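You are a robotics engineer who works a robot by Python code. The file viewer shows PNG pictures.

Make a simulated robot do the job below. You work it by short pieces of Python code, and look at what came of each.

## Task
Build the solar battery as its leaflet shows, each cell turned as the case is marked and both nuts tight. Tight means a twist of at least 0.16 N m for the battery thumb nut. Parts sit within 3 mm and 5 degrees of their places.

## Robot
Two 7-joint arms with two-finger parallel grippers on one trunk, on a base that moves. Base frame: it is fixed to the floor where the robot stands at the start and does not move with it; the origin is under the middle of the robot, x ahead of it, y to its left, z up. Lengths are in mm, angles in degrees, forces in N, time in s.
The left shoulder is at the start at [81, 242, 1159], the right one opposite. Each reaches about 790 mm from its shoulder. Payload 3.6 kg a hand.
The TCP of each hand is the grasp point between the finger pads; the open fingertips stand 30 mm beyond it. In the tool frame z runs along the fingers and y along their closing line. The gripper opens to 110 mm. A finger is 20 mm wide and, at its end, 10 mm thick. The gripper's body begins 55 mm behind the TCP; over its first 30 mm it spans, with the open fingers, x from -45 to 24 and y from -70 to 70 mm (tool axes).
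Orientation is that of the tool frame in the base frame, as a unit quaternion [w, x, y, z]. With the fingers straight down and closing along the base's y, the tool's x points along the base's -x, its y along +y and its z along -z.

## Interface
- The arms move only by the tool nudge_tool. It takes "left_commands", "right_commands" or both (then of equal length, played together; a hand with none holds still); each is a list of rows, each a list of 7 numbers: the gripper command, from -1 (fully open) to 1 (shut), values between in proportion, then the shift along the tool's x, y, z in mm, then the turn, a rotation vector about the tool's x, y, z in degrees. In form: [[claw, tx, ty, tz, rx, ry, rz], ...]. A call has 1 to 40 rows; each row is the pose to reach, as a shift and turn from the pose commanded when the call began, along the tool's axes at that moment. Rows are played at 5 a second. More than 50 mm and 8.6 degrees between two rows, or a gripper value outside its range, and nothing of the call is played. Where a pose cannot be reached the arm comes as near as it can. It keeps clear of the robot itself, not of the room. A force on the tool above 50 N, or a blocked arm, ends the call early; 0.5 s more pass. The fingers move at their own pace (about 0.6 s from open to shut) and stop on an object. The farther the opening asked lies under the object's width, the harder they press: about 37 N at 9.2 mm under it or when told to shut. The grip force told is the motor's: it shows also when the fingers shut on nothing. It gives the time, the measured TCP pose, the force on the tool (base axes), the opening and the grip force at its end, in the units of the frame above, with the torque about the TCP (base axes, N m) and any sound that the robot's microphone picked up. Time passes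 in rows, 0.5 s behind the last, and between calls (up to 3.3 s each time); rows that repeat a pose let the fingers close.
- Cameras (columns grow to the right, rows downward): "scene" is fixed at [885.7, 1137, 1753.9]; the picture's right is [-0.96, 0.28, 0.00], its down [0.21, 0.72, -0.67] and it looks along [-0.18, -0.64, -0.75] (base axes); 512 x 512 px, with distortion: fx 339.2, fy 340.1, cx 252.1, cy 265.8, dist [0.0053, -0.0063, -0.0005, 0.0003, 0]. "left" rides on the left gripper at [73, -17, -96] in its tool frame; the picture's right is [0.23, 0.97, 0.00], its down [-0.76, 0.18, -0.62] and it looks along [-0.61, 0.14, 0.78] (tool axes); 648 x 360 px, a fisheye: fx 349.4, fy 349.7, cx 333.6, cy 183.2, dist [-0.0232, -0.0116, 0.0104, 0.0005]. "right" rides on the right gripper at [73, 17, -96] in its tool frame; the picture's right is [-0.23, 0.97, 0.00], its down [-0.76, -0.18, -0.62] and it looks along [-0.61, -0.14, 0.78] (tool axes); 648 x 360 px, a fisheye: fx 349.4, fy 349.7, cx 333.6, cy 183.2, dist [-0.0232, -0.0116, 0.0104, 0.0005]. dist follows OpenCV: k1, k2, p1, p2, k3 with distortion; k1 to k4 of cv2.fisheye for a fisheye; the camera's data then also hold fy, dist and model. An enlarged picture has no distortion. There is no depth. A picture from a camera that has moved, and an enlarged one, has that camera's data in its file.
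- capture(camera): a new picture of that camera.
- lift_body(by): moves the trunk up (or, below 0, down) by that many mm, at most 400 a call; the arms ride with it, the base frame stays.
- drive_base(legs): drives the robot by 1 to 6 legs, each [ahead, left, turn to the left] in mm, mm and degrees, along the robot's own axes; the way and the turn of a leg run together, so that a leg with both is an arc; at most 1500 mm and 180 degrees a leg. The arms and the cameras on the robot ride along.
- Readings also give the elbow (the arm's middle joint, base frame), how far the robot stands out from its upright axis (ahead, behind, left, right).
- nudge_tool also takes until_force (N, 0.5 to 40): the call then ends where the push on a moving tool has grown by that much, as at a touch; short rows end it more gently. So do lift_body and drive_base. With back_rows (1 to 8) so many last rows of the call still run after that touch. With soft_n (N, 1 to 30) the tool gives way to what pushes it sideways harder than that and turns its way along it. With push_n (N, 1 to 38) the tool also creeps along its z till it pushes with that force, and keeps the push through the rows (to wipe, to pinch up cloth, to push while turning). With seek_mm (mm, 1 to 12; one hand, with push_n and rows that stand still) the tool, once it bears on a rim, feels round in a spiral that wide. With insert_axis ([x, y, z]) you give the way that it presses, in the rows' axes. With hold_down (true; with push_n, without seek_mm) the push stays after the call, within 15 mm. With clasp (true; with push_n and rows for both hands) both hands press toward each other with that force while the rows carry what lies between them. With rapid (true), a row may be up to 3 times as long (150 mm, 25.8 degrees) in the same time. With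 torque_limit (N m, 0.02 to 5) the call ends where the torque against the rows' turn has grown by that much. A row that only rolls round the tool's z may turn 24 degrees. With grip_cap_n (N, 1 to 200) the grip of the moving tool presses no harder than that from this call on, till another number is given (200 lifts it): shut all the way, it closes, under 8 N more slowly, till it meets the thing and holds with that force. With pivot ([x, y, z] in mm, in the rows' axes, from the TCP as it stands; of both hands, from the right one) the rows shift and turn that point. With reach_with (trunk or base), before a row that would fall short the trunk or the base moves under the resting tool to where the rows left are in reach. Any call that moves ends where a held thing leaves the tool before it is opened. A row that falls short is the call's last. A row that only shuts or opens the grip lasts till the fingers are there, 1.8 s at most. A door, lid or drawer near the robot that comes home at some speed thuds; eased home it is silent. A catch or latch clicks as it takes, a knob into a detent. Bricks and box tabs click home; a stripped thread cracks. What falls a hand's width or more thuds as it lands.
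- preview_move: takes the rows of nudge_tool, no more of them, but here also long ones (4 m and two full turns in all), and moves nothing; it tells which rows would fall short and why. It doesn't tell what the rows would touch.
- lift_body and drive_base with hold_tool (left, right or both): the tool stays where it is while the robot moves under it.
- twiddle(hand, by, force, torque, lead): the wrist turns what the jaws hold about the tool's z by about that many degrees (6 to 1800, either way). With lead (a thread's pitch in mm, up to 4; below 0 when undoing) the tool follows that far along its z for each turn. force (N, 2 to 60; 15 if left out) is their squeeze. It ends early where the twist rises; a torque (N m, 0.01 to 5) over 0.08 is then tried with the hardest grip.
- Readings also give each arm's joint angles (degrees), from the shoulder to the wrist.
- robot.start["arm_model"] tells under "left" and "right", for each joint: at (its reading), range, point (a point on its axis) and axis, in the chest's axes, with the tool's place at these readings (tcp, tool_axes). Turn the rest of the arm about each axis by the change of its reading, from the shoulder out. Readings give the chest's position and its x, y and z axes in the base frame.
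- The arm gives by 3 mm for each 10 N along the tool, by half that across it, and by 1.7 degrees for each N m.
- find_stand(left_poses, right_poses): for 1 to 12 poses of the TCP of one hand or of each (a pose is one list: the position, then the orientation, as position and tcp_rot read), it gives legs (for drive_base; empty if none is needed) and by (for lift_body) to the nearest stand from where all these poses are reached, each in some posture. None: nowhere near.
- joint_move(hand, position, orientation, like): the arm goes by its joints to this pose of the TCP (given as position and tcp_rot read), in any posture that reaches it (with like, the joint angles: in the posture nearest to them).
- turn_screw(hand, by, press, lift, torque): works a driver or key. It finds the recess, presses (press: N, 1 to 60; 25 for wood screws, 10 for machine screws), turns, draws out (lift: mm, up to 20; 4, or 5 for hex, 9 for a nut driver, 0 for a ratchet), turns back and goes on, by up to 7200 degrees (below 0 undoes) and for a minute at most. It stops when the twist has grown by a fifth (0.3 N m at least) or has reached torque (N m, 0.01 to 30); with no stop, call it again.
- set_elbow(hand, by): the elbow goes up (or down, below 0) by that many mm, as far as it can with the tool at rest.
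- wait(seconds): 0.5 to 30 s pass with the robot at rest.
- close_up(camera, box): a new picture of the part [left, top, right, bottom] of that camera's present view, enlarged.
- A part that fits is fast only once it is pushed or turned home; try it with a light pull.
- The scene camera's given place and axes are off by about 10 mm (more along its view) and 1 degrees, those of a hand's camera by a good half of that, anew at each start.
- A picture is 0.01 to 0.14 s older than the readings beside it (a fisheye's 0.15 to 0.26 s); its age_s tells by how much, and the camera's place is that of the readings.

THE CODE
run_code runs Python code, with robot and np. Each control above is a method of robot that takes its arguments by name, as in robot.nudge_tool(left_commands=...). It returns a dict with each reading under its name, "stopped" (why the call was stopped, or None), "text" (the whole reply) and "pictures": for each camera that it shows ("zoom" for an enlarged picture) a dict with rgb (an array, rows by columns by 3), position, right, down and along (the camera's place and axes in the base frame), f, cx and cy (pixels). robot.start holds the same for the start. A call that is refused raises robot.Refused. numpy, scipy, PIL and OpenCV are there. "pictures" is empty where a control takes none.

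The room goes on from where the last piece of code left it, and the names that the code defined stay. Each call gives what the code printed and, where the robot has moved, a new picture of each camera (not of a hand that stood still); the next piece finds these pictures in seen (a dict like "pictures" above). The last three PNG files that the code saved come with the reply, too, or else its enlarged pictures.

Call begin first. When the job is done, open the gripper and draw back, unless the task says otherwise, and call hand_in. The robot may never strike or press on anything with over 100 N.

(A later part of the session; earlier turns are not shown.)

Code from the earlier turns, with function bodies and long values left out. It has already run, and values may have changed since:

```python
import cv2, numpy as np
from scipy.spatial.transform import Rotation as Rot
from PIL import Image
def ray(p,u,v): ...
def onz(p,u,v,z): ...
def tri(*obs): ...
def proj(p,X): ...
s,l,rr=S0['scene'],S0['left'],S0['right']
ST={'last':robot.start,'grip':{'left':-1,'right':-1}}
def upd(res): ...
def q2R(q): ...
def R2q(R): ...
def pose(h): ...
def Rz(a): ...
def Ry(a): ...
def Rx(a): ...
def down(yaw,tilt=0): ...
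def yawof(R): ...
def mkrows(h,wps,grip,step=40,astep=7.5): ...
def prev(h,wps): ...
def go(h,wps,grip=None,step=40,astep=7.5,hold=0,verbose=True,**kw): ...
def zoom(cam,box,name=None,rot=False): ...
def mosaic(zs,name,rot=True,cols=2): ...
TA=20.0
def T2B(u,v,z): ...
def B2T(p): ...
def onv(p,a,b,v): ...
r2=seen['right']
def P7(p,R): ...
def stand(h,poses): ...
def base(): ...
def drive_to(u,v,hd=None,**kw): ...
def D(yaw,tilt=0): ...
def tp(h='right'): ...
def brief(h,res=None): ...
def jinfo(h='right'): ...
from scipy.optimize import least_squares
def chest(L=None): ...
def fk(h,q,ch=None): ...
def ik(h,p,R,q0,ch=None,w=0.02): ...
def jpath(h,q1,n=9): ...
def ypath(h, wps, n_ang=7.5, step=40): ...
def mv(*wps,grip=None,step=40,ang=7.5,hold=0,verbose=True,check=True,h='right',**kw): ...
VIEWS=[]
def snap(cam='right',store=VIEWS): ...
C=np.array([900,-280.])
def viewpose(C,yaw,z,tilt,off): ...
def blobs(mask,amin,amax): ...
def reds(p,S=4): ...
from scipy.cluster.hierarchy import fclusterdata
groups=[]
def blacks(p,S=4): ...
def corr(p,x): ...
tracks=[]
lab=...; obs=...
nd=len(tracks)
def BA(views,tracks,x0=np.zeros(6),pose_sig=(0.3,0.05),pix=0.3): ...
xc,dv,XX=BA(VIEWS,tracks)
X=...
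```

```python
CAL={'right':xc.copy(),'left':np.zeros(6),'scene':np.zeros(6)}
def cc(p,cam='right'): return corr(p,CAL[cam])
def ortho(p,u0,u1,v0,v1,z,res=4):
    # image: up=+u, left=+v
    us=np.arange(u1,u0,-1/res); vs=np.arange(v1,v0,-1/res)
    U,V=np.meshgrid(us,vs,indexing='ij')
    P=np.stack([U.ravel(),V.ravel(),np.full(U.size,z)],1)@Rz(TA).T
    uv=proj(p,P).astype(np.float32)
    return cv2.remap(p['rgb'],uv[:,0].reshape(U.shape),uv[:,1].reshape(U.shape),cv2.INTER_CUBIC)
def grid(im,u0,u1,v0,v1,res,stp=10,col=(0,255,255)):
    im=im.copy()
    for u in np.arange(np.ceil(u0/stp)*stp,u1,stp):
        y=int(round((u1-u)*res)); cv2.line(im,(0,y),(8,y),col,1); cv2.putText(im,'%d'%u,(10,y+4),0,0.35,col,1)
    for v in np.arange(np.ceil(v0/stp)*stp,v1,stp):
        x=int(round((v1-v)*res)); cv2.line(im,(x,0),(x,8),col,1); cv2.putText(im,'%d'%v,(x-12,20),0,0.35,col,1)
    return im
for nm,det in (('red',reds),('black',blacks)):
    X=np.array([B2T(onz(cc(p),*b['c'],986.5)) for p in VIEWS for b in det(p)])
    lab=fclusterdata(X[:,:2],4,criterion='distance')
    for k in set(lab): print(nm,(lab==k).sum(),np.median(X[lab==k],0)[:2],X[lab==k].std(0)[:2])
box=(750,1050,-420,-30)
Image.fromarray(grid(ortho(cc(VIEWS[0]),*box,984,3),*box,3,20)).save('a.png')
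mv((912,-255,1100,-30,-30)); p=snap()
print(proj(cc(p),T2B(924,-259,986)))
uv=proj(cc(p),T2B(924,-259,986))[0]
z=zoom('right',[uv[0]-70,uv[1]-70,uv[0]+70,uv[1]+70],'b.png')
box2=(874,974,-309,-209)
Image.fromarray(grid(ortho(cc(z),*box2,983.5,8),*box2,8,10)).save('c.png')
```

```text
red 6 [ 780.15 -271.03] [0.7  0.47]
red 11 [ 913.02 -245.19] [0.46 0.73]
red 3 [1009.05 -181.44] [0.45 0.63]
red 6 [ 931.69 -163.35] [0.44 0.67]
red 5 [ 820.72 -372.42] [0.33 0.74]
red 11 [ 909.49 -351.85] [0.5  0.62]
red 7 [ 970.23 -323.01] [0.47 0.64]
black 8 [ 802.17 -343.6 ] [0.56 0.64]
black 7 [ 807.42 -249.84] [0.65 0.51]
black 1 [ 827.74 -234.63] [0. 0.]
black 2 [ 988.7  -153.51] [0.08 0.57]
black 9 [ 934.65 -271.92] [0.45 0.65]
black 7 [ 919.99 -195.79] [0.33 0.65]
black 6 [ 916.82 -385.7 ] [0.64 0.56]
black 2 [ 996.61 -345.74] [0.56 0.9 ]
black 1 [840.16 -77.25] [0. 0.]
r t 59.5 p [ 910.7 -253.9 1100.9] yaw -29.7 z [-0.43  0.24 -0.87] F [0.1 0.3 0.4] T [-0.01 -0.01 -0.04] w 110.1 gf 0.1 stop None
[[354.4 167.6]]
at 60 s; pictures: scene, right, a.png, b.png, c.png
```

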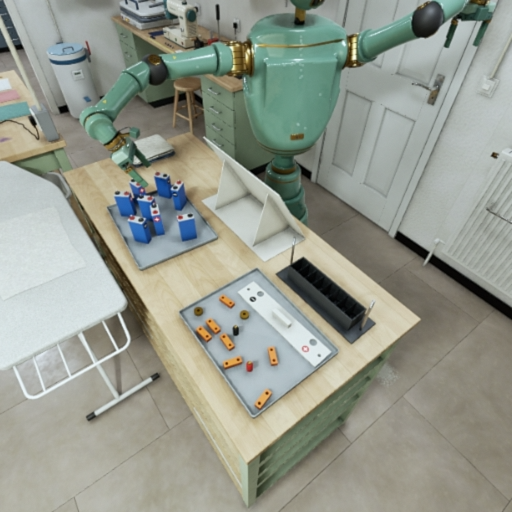

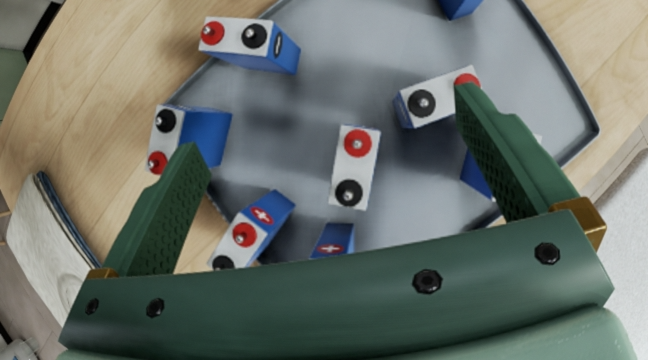

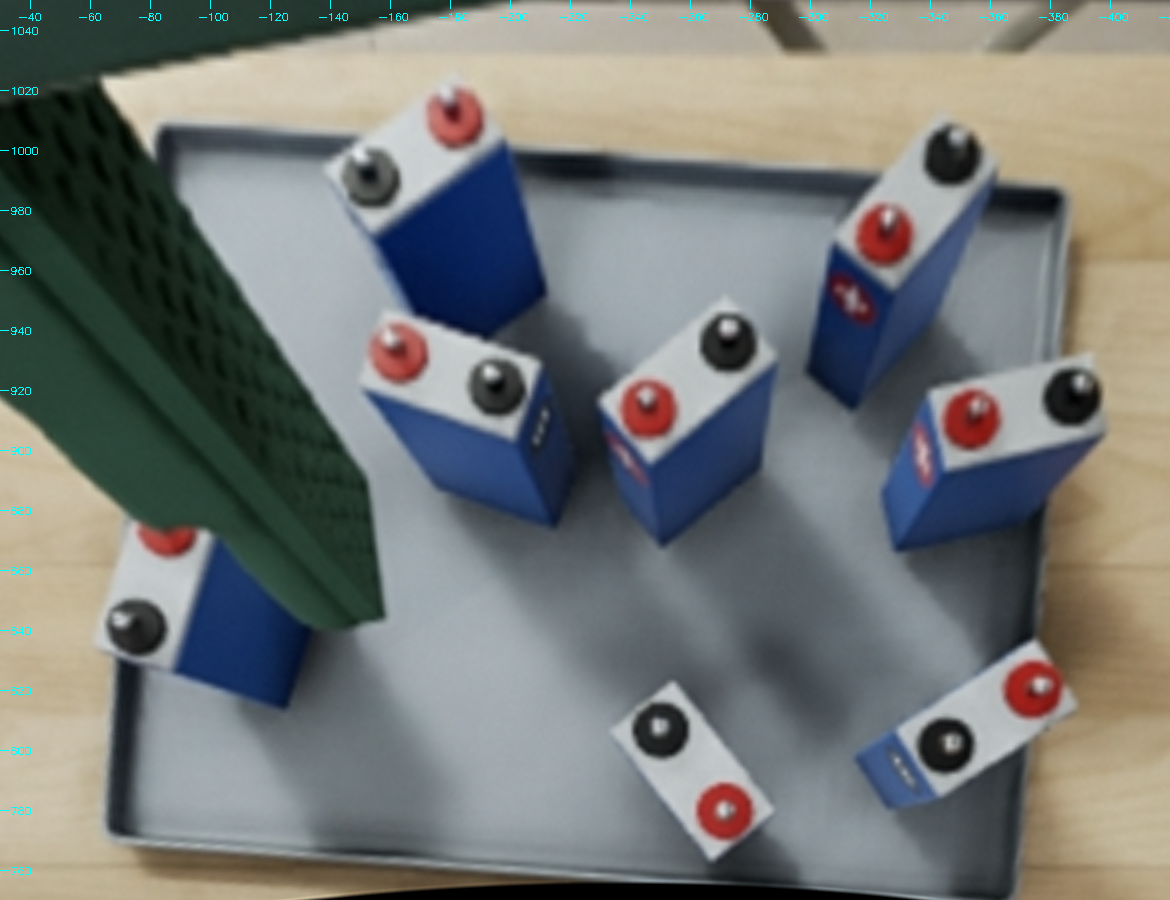

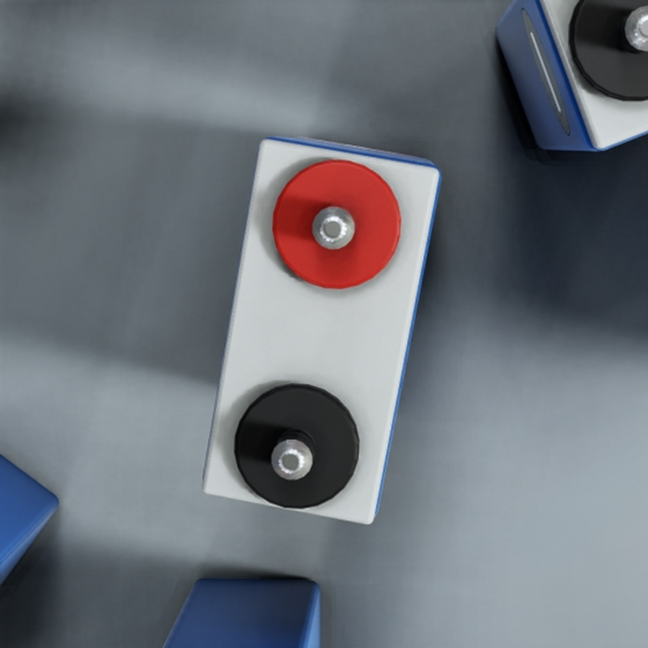

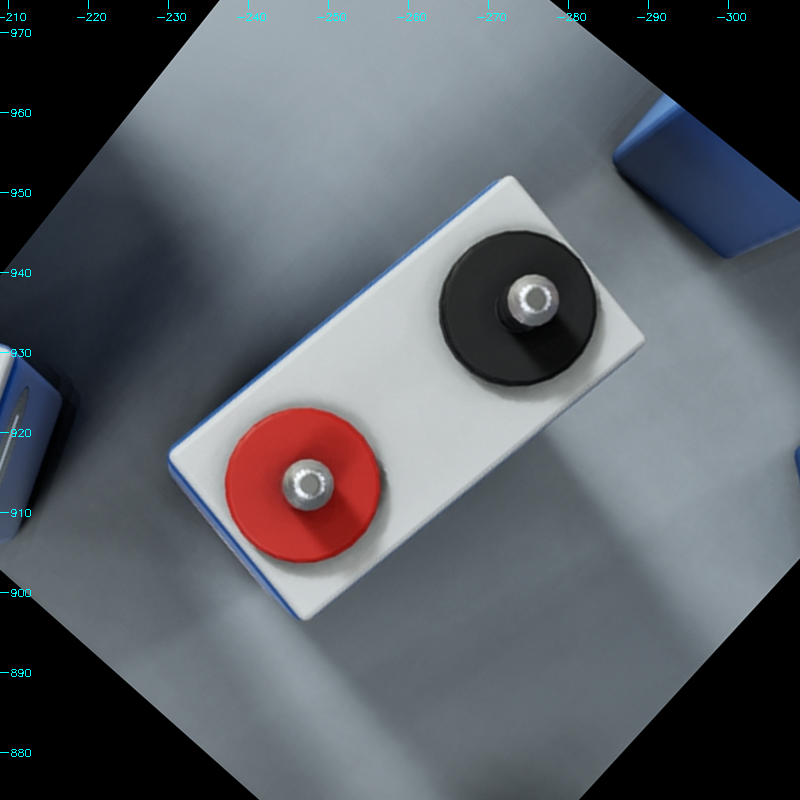

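```python
def T(*obs):
    X,r=tri(*[(cc(p),u,v) for p,u,v in obs]); return B2T(X).round(1),r.round(1)
print('leaf top right',T((r2,108,228),(VIEWS[2],61,203)))
print('leaf top left',T((r2,432,238),(VIEWS[3],4,156)))
print({k:v for k,v in z.items() if k!='rgb'}); print({k:v for k,v in p.items() if k!='rgb'})
for b in reds(p): print(B2T(onz(cc(p),*b['c'],986.5)))
print(B2T(onz(cc(z),336.5,224,986.5)))
def leafclear(h='right'):
    P,Rt,pts=fk(h,ST['last'][h+'_joint angles']); pts=np.array([B2T(x) for x in list(pts)+[P]])
    s_=np.concatenate([np.linspace(pts[i],pts[i+1],10) for i in range(1,7)])
    a=np.array([520,870.]);b=np.array([690,1160.])
    x=s_[:,[0,2]]; t=np.clip((x-a)@(b-a)/((b-a)@(b-a)),0,1); d=np.linalg.norm(x-(a+t[:,None]*(b-a)),axis=1)
    dv=np.maximum(0,np.maximum(s_[:,1]-190,-240-s_[:,1]))
    return round(d.min()),round(np.hypot(d,dv).min())
mv((860,-300,1230,-90,0)); jinfo(); print(leafclear())
```

```text
leaf top right (array([ 673.4, -235.4, 1151.8]), array([7.4, 7.4]))
leaf top left (array([ 632.6,  146.2, 1106.7]), array([50.7, 50.7]))
{'position': array([ 931.9,   90.9, 1219.8]), 'right': array([ 0.36,  0.93, -0.11]), 'down': array([ 0.93, -0.34,  0.16]), 'along': array([ 0.11, -0.16, -0.98]), 'f': 1552.9, 'cx': 226.7, 'cy': 400.9, 'age_s': 0.207}
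{'position': array([ 931.9,   90.9, 1219.8]), 'right': array([ 0.36,  0.93, -0.11]), 'down': array([ 0.93, -0.34,  0.16]), 'along': array([ 0.11, -0.16, -0.98]), 'f': 349.4, 'cx': 333.6, 'cy': 183.2, 'fy': 349.7, 'dist': array([-0.02, -0.01,  0.01,  0.  ]), 'model': 'fisheye', 'age_s': 0.207}
[ 779.69 -271.97  986.5 ]
[ 912.63 -246.65  986.5 ]
[ 909.01 -353.31  986.5 ]
[ 913.36 -246.51  986.5 ]
r t 62.2 p [ 859.6 -301.  1228.8] yaw -90.5 z [ 0.  0. -1.] F [-0.  -1.5  0.4] T [ 0.03 -0.   -0.02] w 110.1 gf 0.1 stop None
  joints [-36.1, 84.3, 64.8, 91.9, -159.3, 154.1, -93.1] elbow [ 707. -519. 1299.] chest [ 194. -311. 1311.] [270.0, -80.0]
(139, 193)
at 62 s; pictures: scene, right
```

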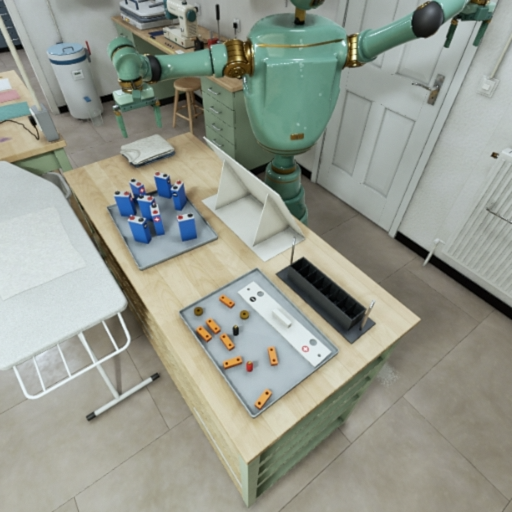

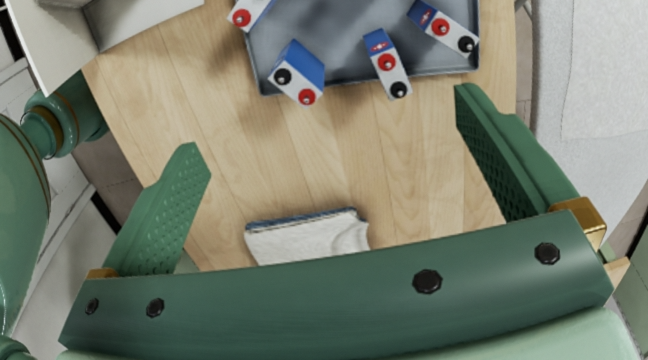

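```python
def RB(x,y,z):
    a,b,hd=ST['last']['robot x, y, heading']; return np.array([a,b,0])+Rz(hd)@np.array([x,y,z],float)
hd=ST['last']['robot x, y, heading'][2]
W=[(RB(330,380,1250),down(hd))]
prev('left',W); go('left',W); jinfo('left')
res=drive_to(170,380); brief('right'); jinfo()
```

```text
every row is in reach
l t 65.0 p [ -21.2  129.5 1250.6] yaw 65.4 z [-0. -0. -1.] F [-0.7 -0.5  0.9] T [0.02 0.   0.03] w 109.9 gf 0.1 stop None
  joints [151.4, -23.5, 126.8, 120.9, 23.2, 75.2, 90.6] elbow [ 152.  -78. 1550.] chest [ 196. -310. 1308.] [290.0, -80.0]
base [175.4 375.8  65.4] t 72.3 stop None
r t 72.3 p [ 846.7  410.4 1228.2] yaw -90.2 z [ 0.  0. -1.] F [ 0.1 -0.3 -0.2] T [ 0.01 -0.    0.01] w 110.1 gf 0.0 stop None
  joints [-36.4, 84.4, 65.4, 91.8, -160.0, 155.0, -94.0] elbow [ 698.  191. 1297.] chest [ 182.  399. 1308.] None
at 72 s; pictures: scene, right, left
```

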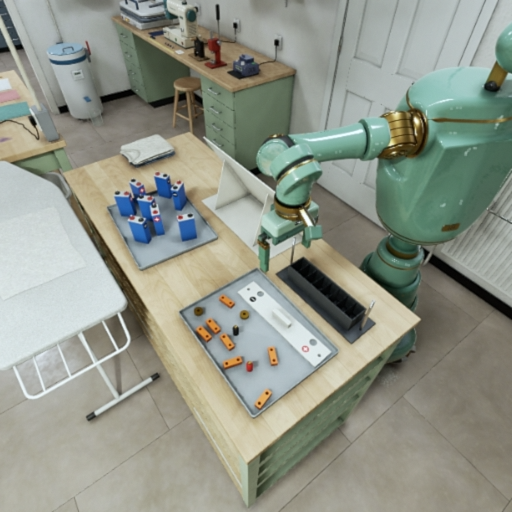

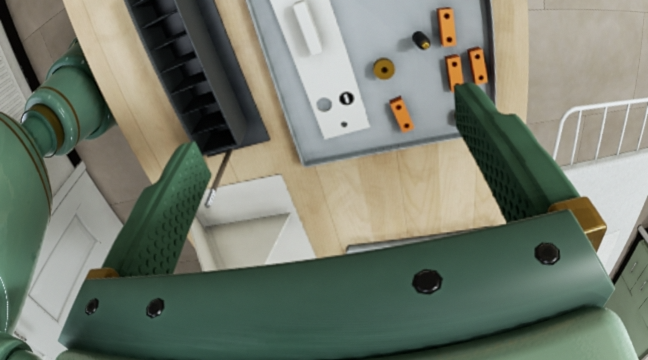

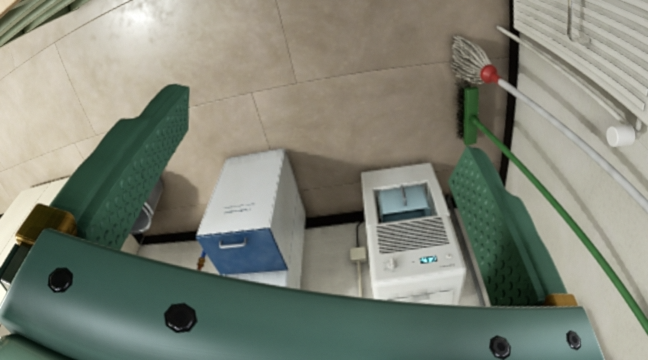

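```python
res=drive_to(170,490)
PV=[]
Cp=np.array([880,370.])
for w in [viewpose(Cp,-90,1180,-20,40),viewpose(Cp,-10,1150,-20,30),viewpose(Cp,-90,1100,-25,-20),viewpose(Cp,-180,1170,-20,20)]:
    try:
        mv(w); jinfo(); print(leafclear()); snap(store=PV)
    except RuntimeError as e: print(e)
mosaic(PV,'a.png',rot=False,cols=2)
```

```text
base [166.6 496.8  65.7] t 74.1 stop None
r t 75.5 p [ 889.3  410.2 1180.9] yaw -89.9 z [-0.01  0.34 -0.94] F [-0.4 -0.6 -0.1] T [-0.02 -0.03  0.  ] w 110.1 gf 0.0 stop None
  joints [-43.9, 66.1, 81.5, 80.9, -145.7, 135.8, -105.8] elbow [ 643.  244. 1239.] chest [ 177.  516. 1312.] [290.0, -70.0]
(90, 107)
right hand would fall short: row 9, 10, 11 (row 9: joint 1, 7 at its end (1 is at the shoulder); short by 4.0 mm and 6.0 degrees; another posture of the arm reaches the last pose; with reach_with the robot looks for a place from which the rows are in reach)
r t 77.1 p [ 876.2  349.3 1098.4] yaw -89.8 z [ 0.01  0.42 -0.91] F [0.2 0.6 0.8] T [-0.   -0.01  0.03] w 110.1 gf 0.1 stop None
  joints [-41.7, 53.3, 78.7, 79.4, -141.6, 126.1, -112.8] elbow [ 603.  221. 1188.] chest [ 179.  514. 1312.] [290.0, -70.0]
(46, 54)
r t 80.6 p [ 899.9  365.8 1171.9] yaw 179.5 z [ 0.34 -0.   -0.94] F [ 0.6  0.1 -0.4] T [0.01 0.02 0.  ] w 110.1 gf 0.0 stop None
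  joints [-49.3, 59.1, 83.0, 98.6, -164.3, 127.2, -8.7] elbow [ 620.  220. 1227.] chest [ 179.  514. 1312.] [180.0, -170.0]
(88, 97)
at 81 s; pictures: scene, right, left, a.png
```

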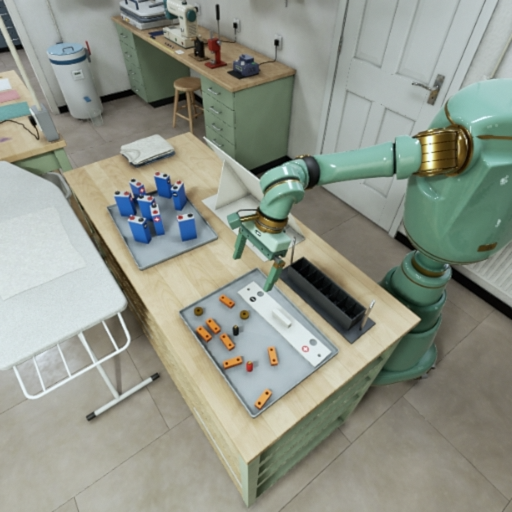

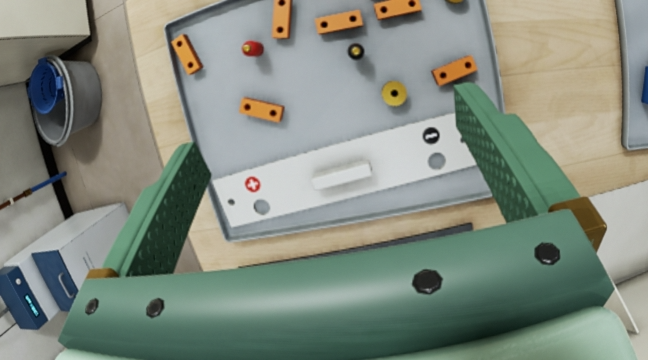

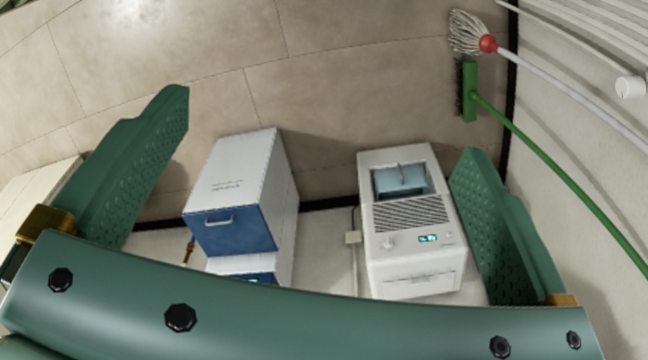

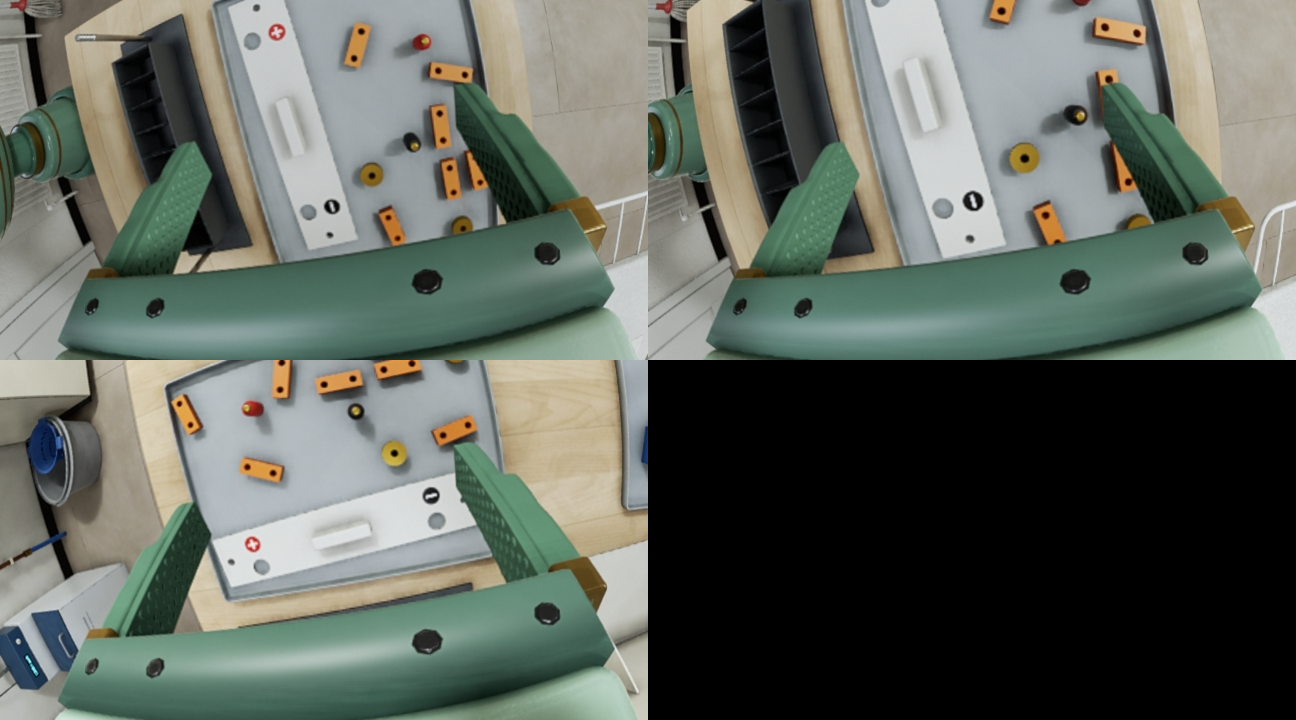

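```python
print(B2T(onz(cc(r2),432,238,1152)),B2T(onz(cc(r2),108,228,1152)))
z=zoom('scene',[190,120,340,270],'a.png')
res=upd(robot.set_elbow(hand='right',by=150)); brief('right'); jinfo(); print(leafclear())
import os; print(sorted(os.listdir('.'))[-8:])
```

```text
[ 621.15  168.19 1152.  ] [ 665.05 -225.78 1152.  ]
r t 81.9 p [ 899.6  365.7 1171.5] yaw 179.6 z [ 0.34 -0.   -0.94] F [0.8 0.2 0.4] T [-0.01 -0.01 -0.03] w 110.1 gf 0.1 stop None
  joints [-61.4, 59.6, 88.0, 98.5, -153.3, 118.4, -0.9] elbow [ 616.  204. 1251.] chest [ 178.  515. 1311.] None
(112, 116)
['.new', '.shown', 'a.png', 'b.png', 'c.png', 'now.json', 'pics', 'printed.txt']
at 82 s; pictures: scene, a.png
```

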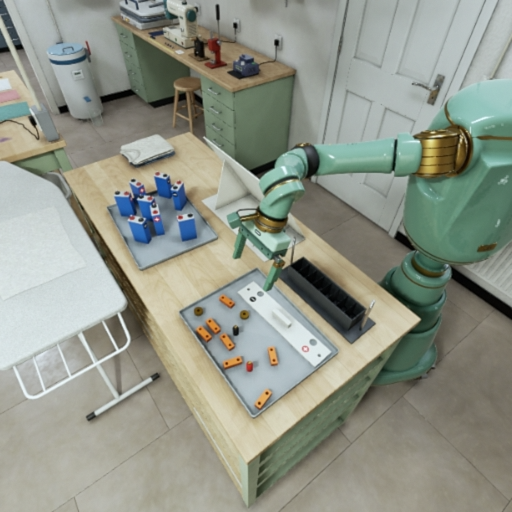

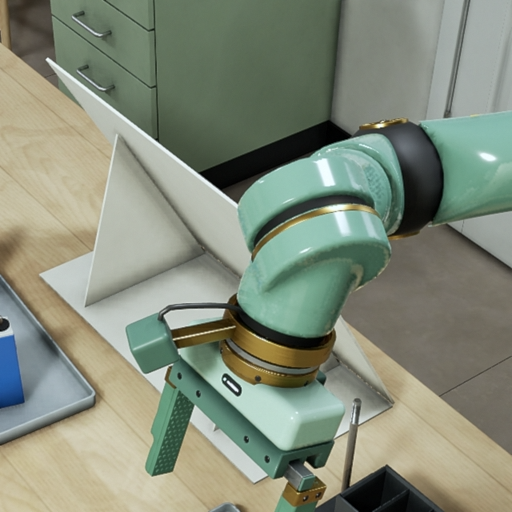

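```python
def armpts(h,q=None):
    P,Rt,pts=fk(h,ST['last'][h+'_joint angles'] if q is None else q); pts=np.array([B2T(x) for x in list(pts)+[P]])
    return np.concatenate([np.linspace(pts[i],pts[i+1],10) for i in range(1,7)])
def leafclear(h='right',q=None):
    s_=armpts(h,q); lo=np.array([500,-235,0]);hi=np.array([675,175,1155])
    d=np.maximum(0,np.maximum(lo-s_,s_-hi)); return round(np.linalg.norm(d,axis=1).min()),round(s_[:20,2].min()-1155)
mv((800,420,1180,-135,0)); jinfo()
res=upd(robot.lift_body(by=120)); brief('right'); jinfo(); print(leafclear())
res=drive_to(150,680); brief('right'); jinfo()
```

```text
r t 83.9 p [ 798.5  420.3 1179.5] yaw -135.1 z [-0.  0. -1.] F [ 0.8 -0.5 -0.1] T [-0.02 -0.   -0.01] w 110.1 gf 0.1 stop None
  joints [-67.6, 62.9, 92.8, 108.4, -149.4, 144.5, -46.2] elbow [ 625.  212. 1266.] chest [ 179.  516. 1304.] [230.0, -120.0]
r t 85.9 p [ 800.6  419.7 1300.6] yaw -135.1 z [-0.  0. -1.] F [0.5 0.4 0.6] T [0.   0.   0.04] w 110.1 gf 0.1 stop None
  joints [-66.7, 65.7, 89.8, 106.7, -151.7, 146.0, -46.4] elbow [ 631.  210. 1382.] chest [ 171.  502. 1423.] None
(231, 229)
base [154.1 677.5  65.2] t 88.5 stop None
r t 88.5 p [ 786.3  604.7 1300.4] yaw -135.1 z [ 0.  0. -1.] F [-0.2  0.2  0.1] T [-0.03  0.    0.01] w 110.1 gf 0.1 stop None
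  joints [-66.7, 65.6, 89.8, 106.6, -151.7, 146.0, -46.4] elbow [ 613.  396. 1386.] chest [ 156.  687. 1423.] None
at 88 s; pictures: scene, right, left
```

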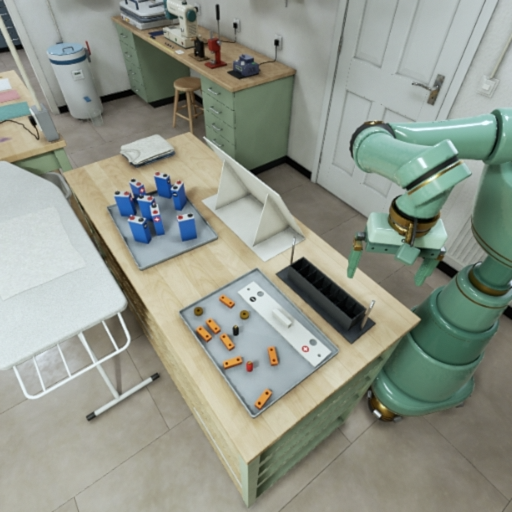

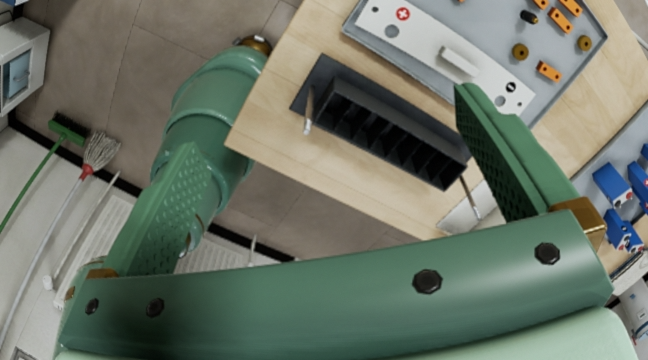

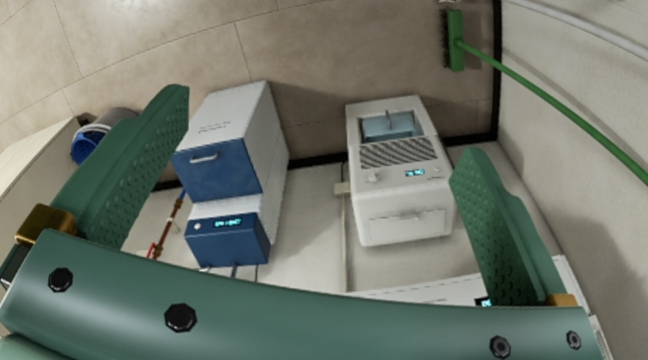

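```python
mv((720,640,1290,-135,0)); jinfo()
res=upd(robot.drive_base(legs=[[0,0,-30]],hold_tool='right')); brief('right'); jinfo(); print(base())
mv((660,520,1260,-120,0)); jinfo()
res=upd(robot.drive_base(legs=[[0,0,-30]],hold_tool='right')); brief('right'); jinfo(); print(base())
```

```text
r t 89.3 p [ 718.4  640.  1290.2] yaw -134.9 z [ 0. -0. -1.] F [-0.4 -0.1 -0.1] T [ 0.01 -0.    0.02] w 110.1 gf 0.1 stop None
  joints [-61.1, 64.0, 84.1, 122.7, -150.0, 147.8, -32.2] elbow [ 613.  394. 1369.] chest [ 157.  687. 1423.] [210.0, -140.0]
r t 94.0 p [ 718.9  640.2 1289.3] yaw -135.0 z [ 0. -0. -1.] F [-0.1  0.3  0.3] T [ 0.01 -0.03  0.03] w 110.1 gf 0.1 stop None
  joints [-59.3, 119.2, 61.0, 99.9, -108.8, 102.9, -6.8] elbow [ 597.  378. 1496.] chest [ 159.  684. 1423.] None
(np.float64(152.26763149203083), np.float64(680.0323730527887), 35.5)
r t 95.3 p [ 659.6  518.2 1260.2] yaw -119.9 z [ 0.  0. -1.] F [-0.  -0.4 -0.4] T [ 0.02 -0.04  0.02] w 110.1 gf 0.0 stop None
  joints [-37.5, 91.2, 43.5, 121.3, -124.6, 114.7, -30.3] elbow [ 522.  262. 1429.] chest [ 158.  683. 1421.] [200.0, -140.0]
r t 99.9 p [ 660.7  520.4 1259.4] yaw -120.1 z [-0. -0. -1.] F [-0.6  0.2 -0.1] T [-0.   -0.01 -0.04] w 110.1 gf 0.0 stop None
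  joints [-64.6, 146.0, 58.2, 90.4, -94.7, 87.5, -32.2] elbow [ 469.  314. 1523.] chest [ 160.  680. 1425.] None
(np.float64(155.82188010786683), np.float64(680.4414167874039), 5.399999999999999)
at 100 s; pictures: scene, right, left
```

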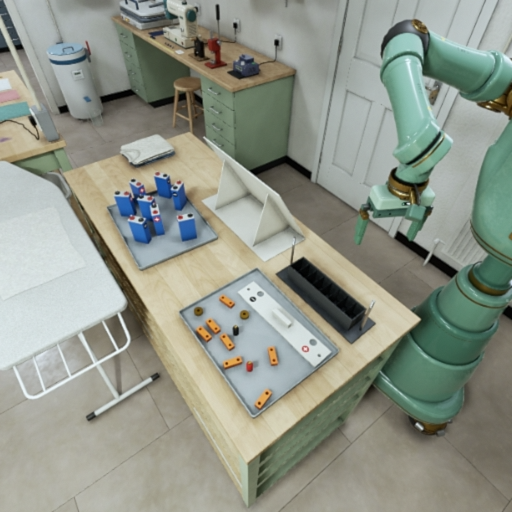

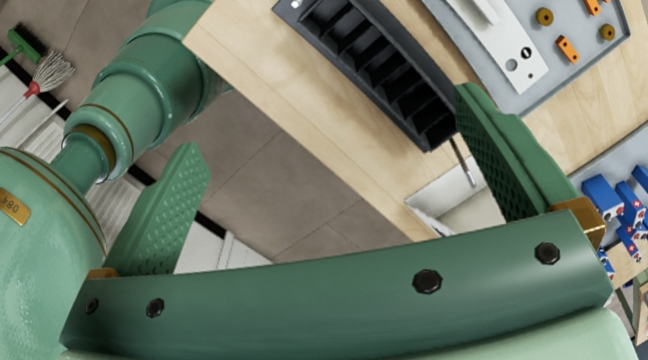

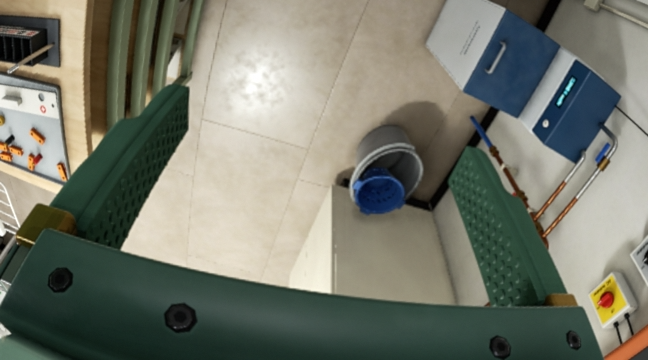

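```python
mv((530,300,1280,-140,0)); jinfo()
p_,R_=pose('right'); q0=np.array(ST['last']['right_joint angles'])
q1=q0.copy(); q1[0]=100; q1[2]=q0[2]-(100-q0[0]); q1[1]=80
q,e=ik('right',T2B(560,340,1280),D(-140),q1); print(q,e); jpath('right',q)
```

```text
r t 101.9 p [ 529.3  302.9 1279.4] yaw -140.2 z [ 0. -0. -1.] F [-0.2 -0.   0.6] T [-0.01 -0.02 -0.03] w 110.1 gf 0.1 stop None
  joints [-27.9, 99.5, 32.5, 118.5, -115.7, 107.7, -35.5] elbow [ 288.  145. 1475.] chest [ 160.  680. 1424.] [210.0, -140.0]
[ 104.28   75.45  -96.45  114.58 -122.94  115.9   -33.84] 0.0027701184879362056
[ 530.  302. 1279.] elbow [ 287.  143. 1470.] wrist [ 529.  302. 1469.]
[ 523.  285. 1276.] elbow [ 270.  138. 1460.] wrist [ 522.  280. 1466.]
[ 519.  279. 1269.] elbow [ 261.  134. 1445.] wrist [ 518.  267. 1459.]
[ 519.  283. 1261.] elbow [ 262.  134. 1429.] wrist [ 519.  264. 1450.]
[ 524.  295. 1255.] elbow [ 271.  136. 1415.] wrist [ 526.  270. 1444.]
[ 532.  312. 1254.] elbow [ 286.  140. 1409.] wrist [ 535.  284. 1442.]
[ 542.  327. 1257.] elbow [ 305.  145. 1411.] wrist [ 545.  303. 1445.]
[ 551.  338. 1266.] elbow [ 323.  152. 1423.] wrist [ 554.  323. 1455.]
[ 560.  340. 1280.] elbow [ 336.  158. 1445.] wrist [ 560.  340. 1470.]
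at 102 s; pictures: scene, right
```

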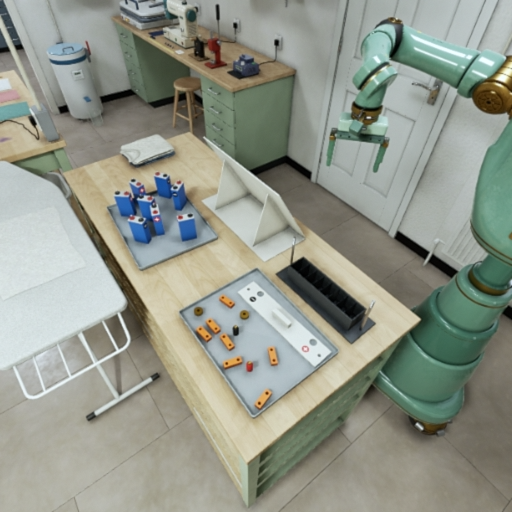

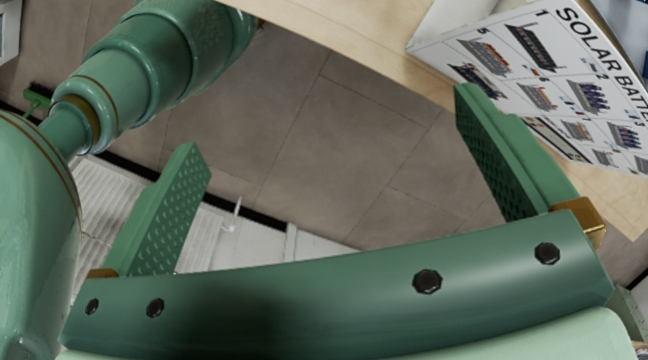

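```python
res=upd(robot.joint_move(hand='right',position=[float(x) for x in T2B(560,340,1280)],orientation=R2q(D(-140)),like=[float(x) for x in q])); brief('right'); jinfo()
mv((640,420,1280,-90,0)); jinfo()
res=upd(robot.lift_body(by=-110)); brief('right'); jinfo(); print(leafclear())
KV=[]
Ck=np.array([625,390.])
for w in [viewpose(Ck,-90,1170,-25,-10),viewpose(Ck,-150,1170,-25,0),viewpose(Ck,-240,1170,-25,0)]:
    try:
        mv(w); jinfo(); print(leafclear()); snap(store=KV)
    except RuntimeError as e: print(e)
mosaic(KV,'a.png',rot=False,cols=2)
```

```text
r t 106.2 p [ 560.1  340.6 1281. ] yaw -140.0 z [ 0.  0. -1.] F [1.  0.8 0. ] T [-0.02  0.06  0.01] w 110.1 gf 0.0 stop None
  joints [96.6, 75.6, -88.8, 114.7, -125.2, 117.1, -34.3] elbow [ 338.  159. 1441.] chest [ 160.  681. 1432.] None
r t 108.2 p [ 639.7  419.1 1278.9] yaw -89.9 z [-0.01 -0.01 -1.  ] F [0.3 0.6 0.1] T [ 0.01 -0.01 -0.03] w 110.1 gf 0.0 stop None
  joints [98.4, 54.6, -93.6, 97.5, -122.5, 112.9, -78.7] elbow [ 427.  225. 1457.] chest [ 159.  680. 1433.] [270.0, -100.0]
r t 110.1 p [ 639.4  420.2 1168.4] yaw -90.1 z [-0.   -0.01 -1.  ] F [0.4 0.1 0.8] T [-0.   -0.01  0.02] w 110.1 gf 0.0 stop None
  joints [101.5, 56.5, -94.4, 101.1, -121.8, 112.6, -76.9] elbow [ 433.  217. 1348.] chest [ 172.  682. 1322.] None
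(208, 166)
r t 111.9 p [ 623.2  378.4 1170. ] yaw -89.8 z [ 0.    0.43 -0.91] F [-0.6  0.1 -0.6] T [0.   0.   0.03] w 110.1 gf 0.0 stop None
  joints [90.9, 72.5, -83.6, 99.7, -98.1, 96.8, -87.7] elbow [ 367.  167. 1320.] chest [ 174.  682. 1321.] [260.0, -80.0]
(176, 163)
r t 114.6 p [ 625.5  390.4 1170. ] yaw -150.1 z [ 0.37  0.21 -0.91] F [0.1 1.2 0.9] T [-0.02  0.02 -0.02] w 110.1 gf 0.0 stop None
  joints [87.0, 77.1, -79.0, 119.9, -121.3, 84.6, -5.1] elbow [ 344.  154. 1316.] chest [ 174.  682. 1321.] [180.0, -170.0]
(187, 160)
r t 118.0 p [ 625.3  390.3 1170.1] yaw 120.0 z [ 0.2  -0.36 -0.91] F [ 0.2  0.5 -0.5] T [ 0.01 -0.03  0.03] w 110.1 gf 0.1 stop None
  joints [101.6, 57.6, -95.7, 115.6, -152.6, 129.1, 74.7] elbow [ 430.  215. 1344.] chest [ 172.  681. 1319.] [100.0, -270.0]
(204, 163)
at 118 s; pictures: scene, right, left, a.png
```

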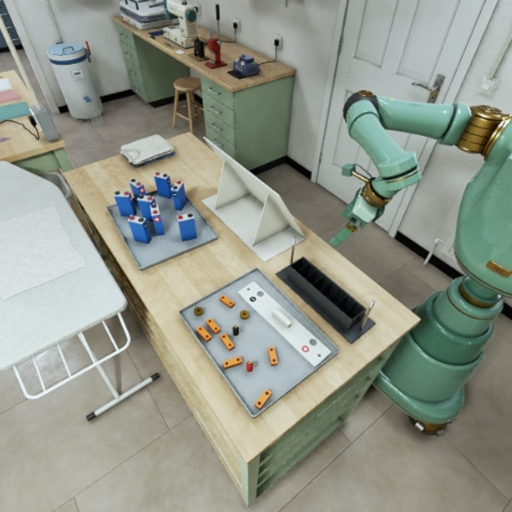

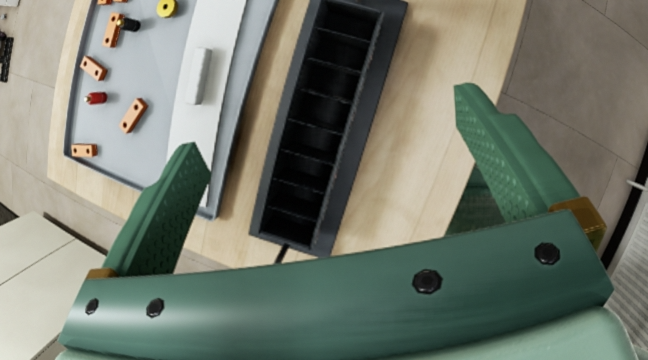

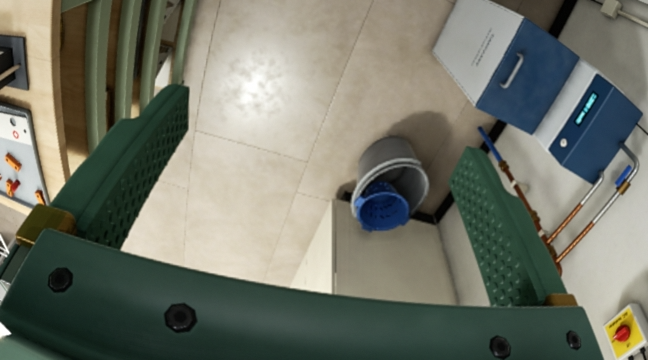

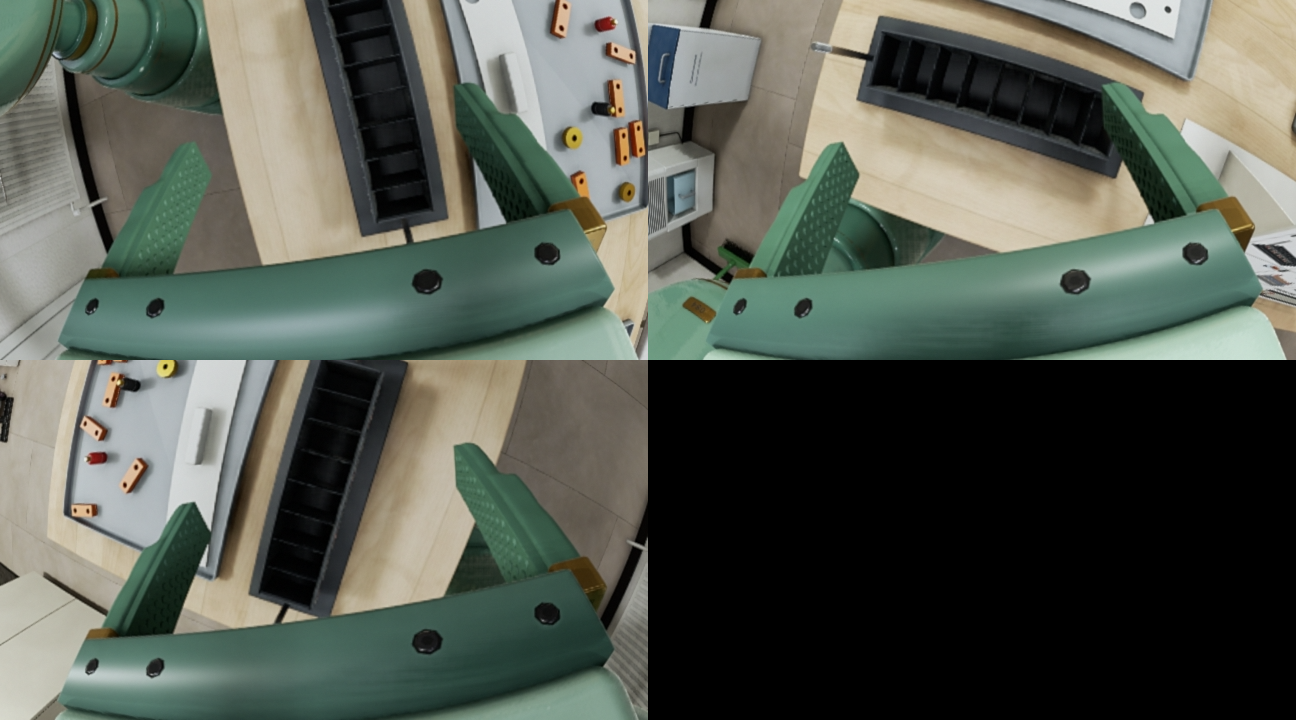

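```python
def zat(X,half,cam='right',p=None,name=None):
    p=p or robot.capture(camera=cam)['pictures'][cam]
    uv=proj(cc(p,cam),T2B(*X))[0]; H,W=p['rgb'].shape[:2]
    x0=int(np.clip(uv[0]-half,0,W-2*half)); y0=int(np.clip(uv[1]-half,0,H-2*half))
    return zoom(cam,[x0,y0,x0+2*half,y0+2*half],name)
def gam(a,g=0.55): return (255*(a/255.)**g).astype(np.uint8)
KZ=[]
for w in [(700,390,1190,-167,-10),(560,390,1190,0,-12)]:
    mv(w); jinfo(); p=snap(store=KV)
    KZ.append([zat((630,v,940),85,p=p) for v in (500,270)])
mosaic([{'rgb':gam(z['rgb'])} for k in KZ for z in k],'a.png',rot=False)
```

```text
r t 120.9 p [ 699.1  390.8 1188.8] yaw -166.9 z [ 0.17  0.04 -0.98] F [-0.1 -0.7 -0.3] T [-0.02  0.01  0.01] w 110.1 gf 0.1 stop None
  joints [101.6, 57.2, -91.3, 92.5, -122.9, 105.0, -5.3] elbow [ 431.  220. 1348.] chest [ 172.  681. 1319.] [200.0, -170.0]
r t 126.4 p [ 558.7  390.1 1190.3] yaw -0.1 z [-0.21  0.   -0.98] F [ 0.3  0.3 -0.1] T [-0.02  0.02 -0.02] w 110.1 gf 0.1 stop None
  joints [114.4, 65.1, -106.5, 110.6, -112.5, 120.2, -170.5] elbow [ 394.  187. 1371.] chest [ 173.  681. 1325.] [360.0, 0.0]
at 127 s; pictures: scene, right, a.png
```

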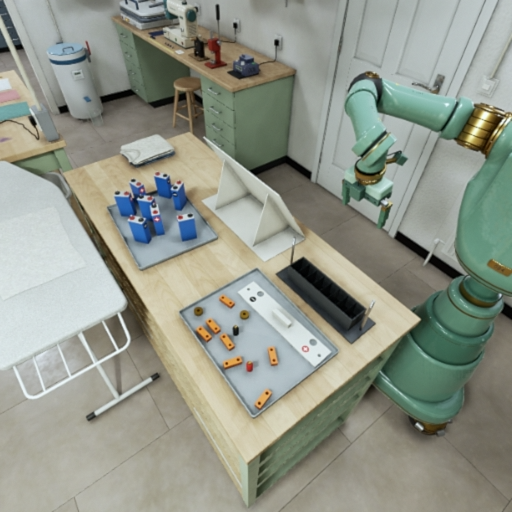

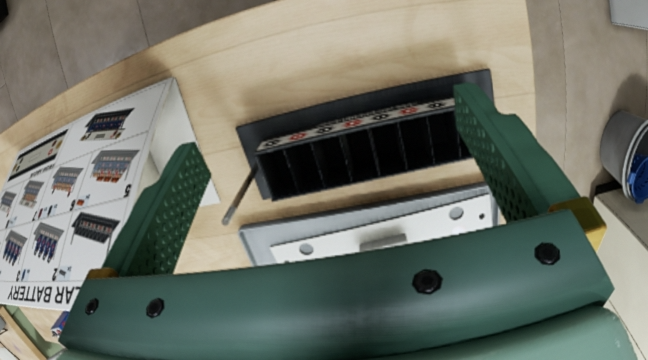

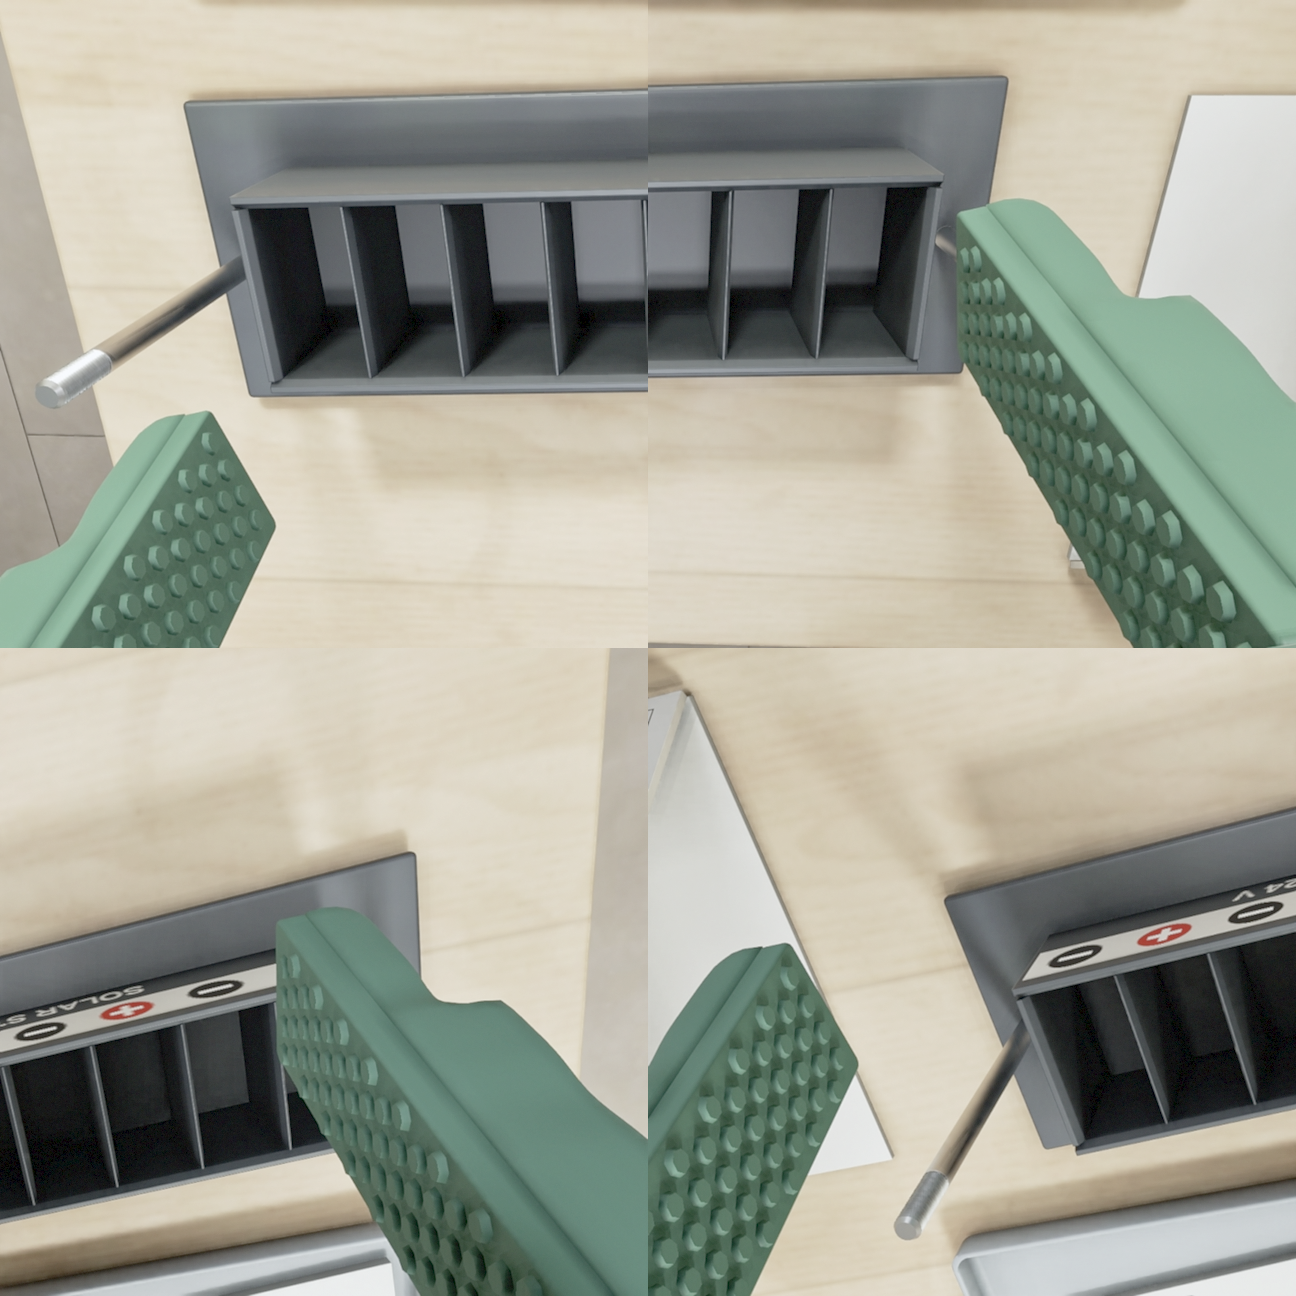

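```python
A0,A1=KZ[0];B0,B1=KZ[1]
print('plate FR',T((A1,313,373),(B1,297,252)))
print('plate FL',T((A0,251,396),(B0,415,205)))
print('rim FR',T((A1,268,367),(B1,367,342)))
print('rim BR',T((A1,295,175),(B1,431,504)))
print('div7 back',T((A1,185,188),(B1,521,472)),'front',T((A1,169,358),(B1,467,328)))
print('div6 back',T((A1,83,191),(B1,609,455)),'front',T((A1,76,359),(B1,560,306)))
print('div1 front',T((A0,370,377),(B0,273,357)),'back',T((A0,341,208),(B0,290,502)))
print('div2 front',T((A0,463,376),(B0,184,380)),'back',T((A0,441,206),(B0,203,520)))
print('rodL',T((A0,48,396),(KV[1],166,47)), T((A0,48,396),(PV[0],77,38)))
print('rodR',T((B1,260,579),(l,198,256)))
```

```text
plate FR (array([607.6, 240. , 891.8]), array([0.7, 0.7]))
plate FL (array([595.8, 567.1, 890.7]), array([1.1, 1.1]))
rim FR (array([628.9, 274.3, 945.1]), array([0.6, 0.6]))
rim BR (array([692.4, 276.5, 945.2]), array([0.7, 0.7]))
div7 back (array([687.6, 310.2, 942.7]), array([1.1, 1.1])) front (array([631.2, 308.2, 944.5]), array([0.5, 0.5]))
div6 back (array([686.5, 342.6, 944.2]), array([0.9, 0.9])) front (array([630.1, 340.1, 944.4]), array([0.6, 0.6]))
div1 front (array([624.9, 499.5, 945. ]), array([0.5, 0.5])) back (array([680.7, 501.8, 945.3]), array([0.9, 0.9]))
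div2 front (array([626.2, 468.2, 945.9]), array([1.1, 1.1])) back (array([681.7, 470.1, 945. ]), array([0.8, 0.8]))
rodL (array([ 650.8,  554. , 1033.3]), array([0.4, 0.4])) (array([ 652. ,  551.9, 1033.9]), array([1.9, 1.9]))
rodR (array([ 654.2,  258.4, 1043.7]), array([3.1, 3.1]))
at 127 s; pictures: none, as the robot has not moved
```

```python
CASE=dict(c=np.array([656.1,404.9]),a=2.05)
def K2T(a,b,z=None):
    p=CASE['c']+Rz(CASE['a'])[:2,:2]@np.array([a,b],float)
    return p if z is None else np.r_[p,z]
def T2K(p): return Rz(-CASE['a'])[:2,:2]@(np.array(p[:2])-CASE['c'])
def orthoF(p,c,ang,a0,a1,b0,b1,z,res=4):
    A,B=np.meshgrid(np.arange(a1,a0,-1/res),np.arange(b1,b0,-1/res),indexing='ij')
    P=np.stack([A.ravel(),B.ravel(),np.zeros(A.size)],1)@Rz(ang).T+np.r_[c[:2],z]
    uv=proj(p,P@Rz(TA).T).astype(np.float32)
    return cv2.remap(p['rgb'],uv[:,0].reshape(A.shape),uv[:,1].reshape(A.shape),cv2.INTER_CUBIC)
def kview(p,z,a0=-40,a1=40,b0=-140,b1=140,res=5,g=0.55,lines=True):
    im=gam(orthoF(cc(p),CASE['c'],CASE['a'],a0,a1,b0,b1,z,res),g)
    if lines:
        for k in range(9):
            x=int(round((b1-(128-32*k))*res))
            for y in range(0,im.shape[0],24): cv2.line(im,(x,y),(x,y+5),(255,255,0),1)
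        for a in (-29,0,29):
            y=int(round((a1-a)*res))
            for x in range(0,im.shape[1],24): cv2.line(im,(x,y),(x+5,y),(255,255,0),1)
    return im
Image.fromarray(np.vstack([kview(z,945) for z in (A0,A1,B1)])).save('a.png')
```

```text
at 127 s; pictures: a.png
```

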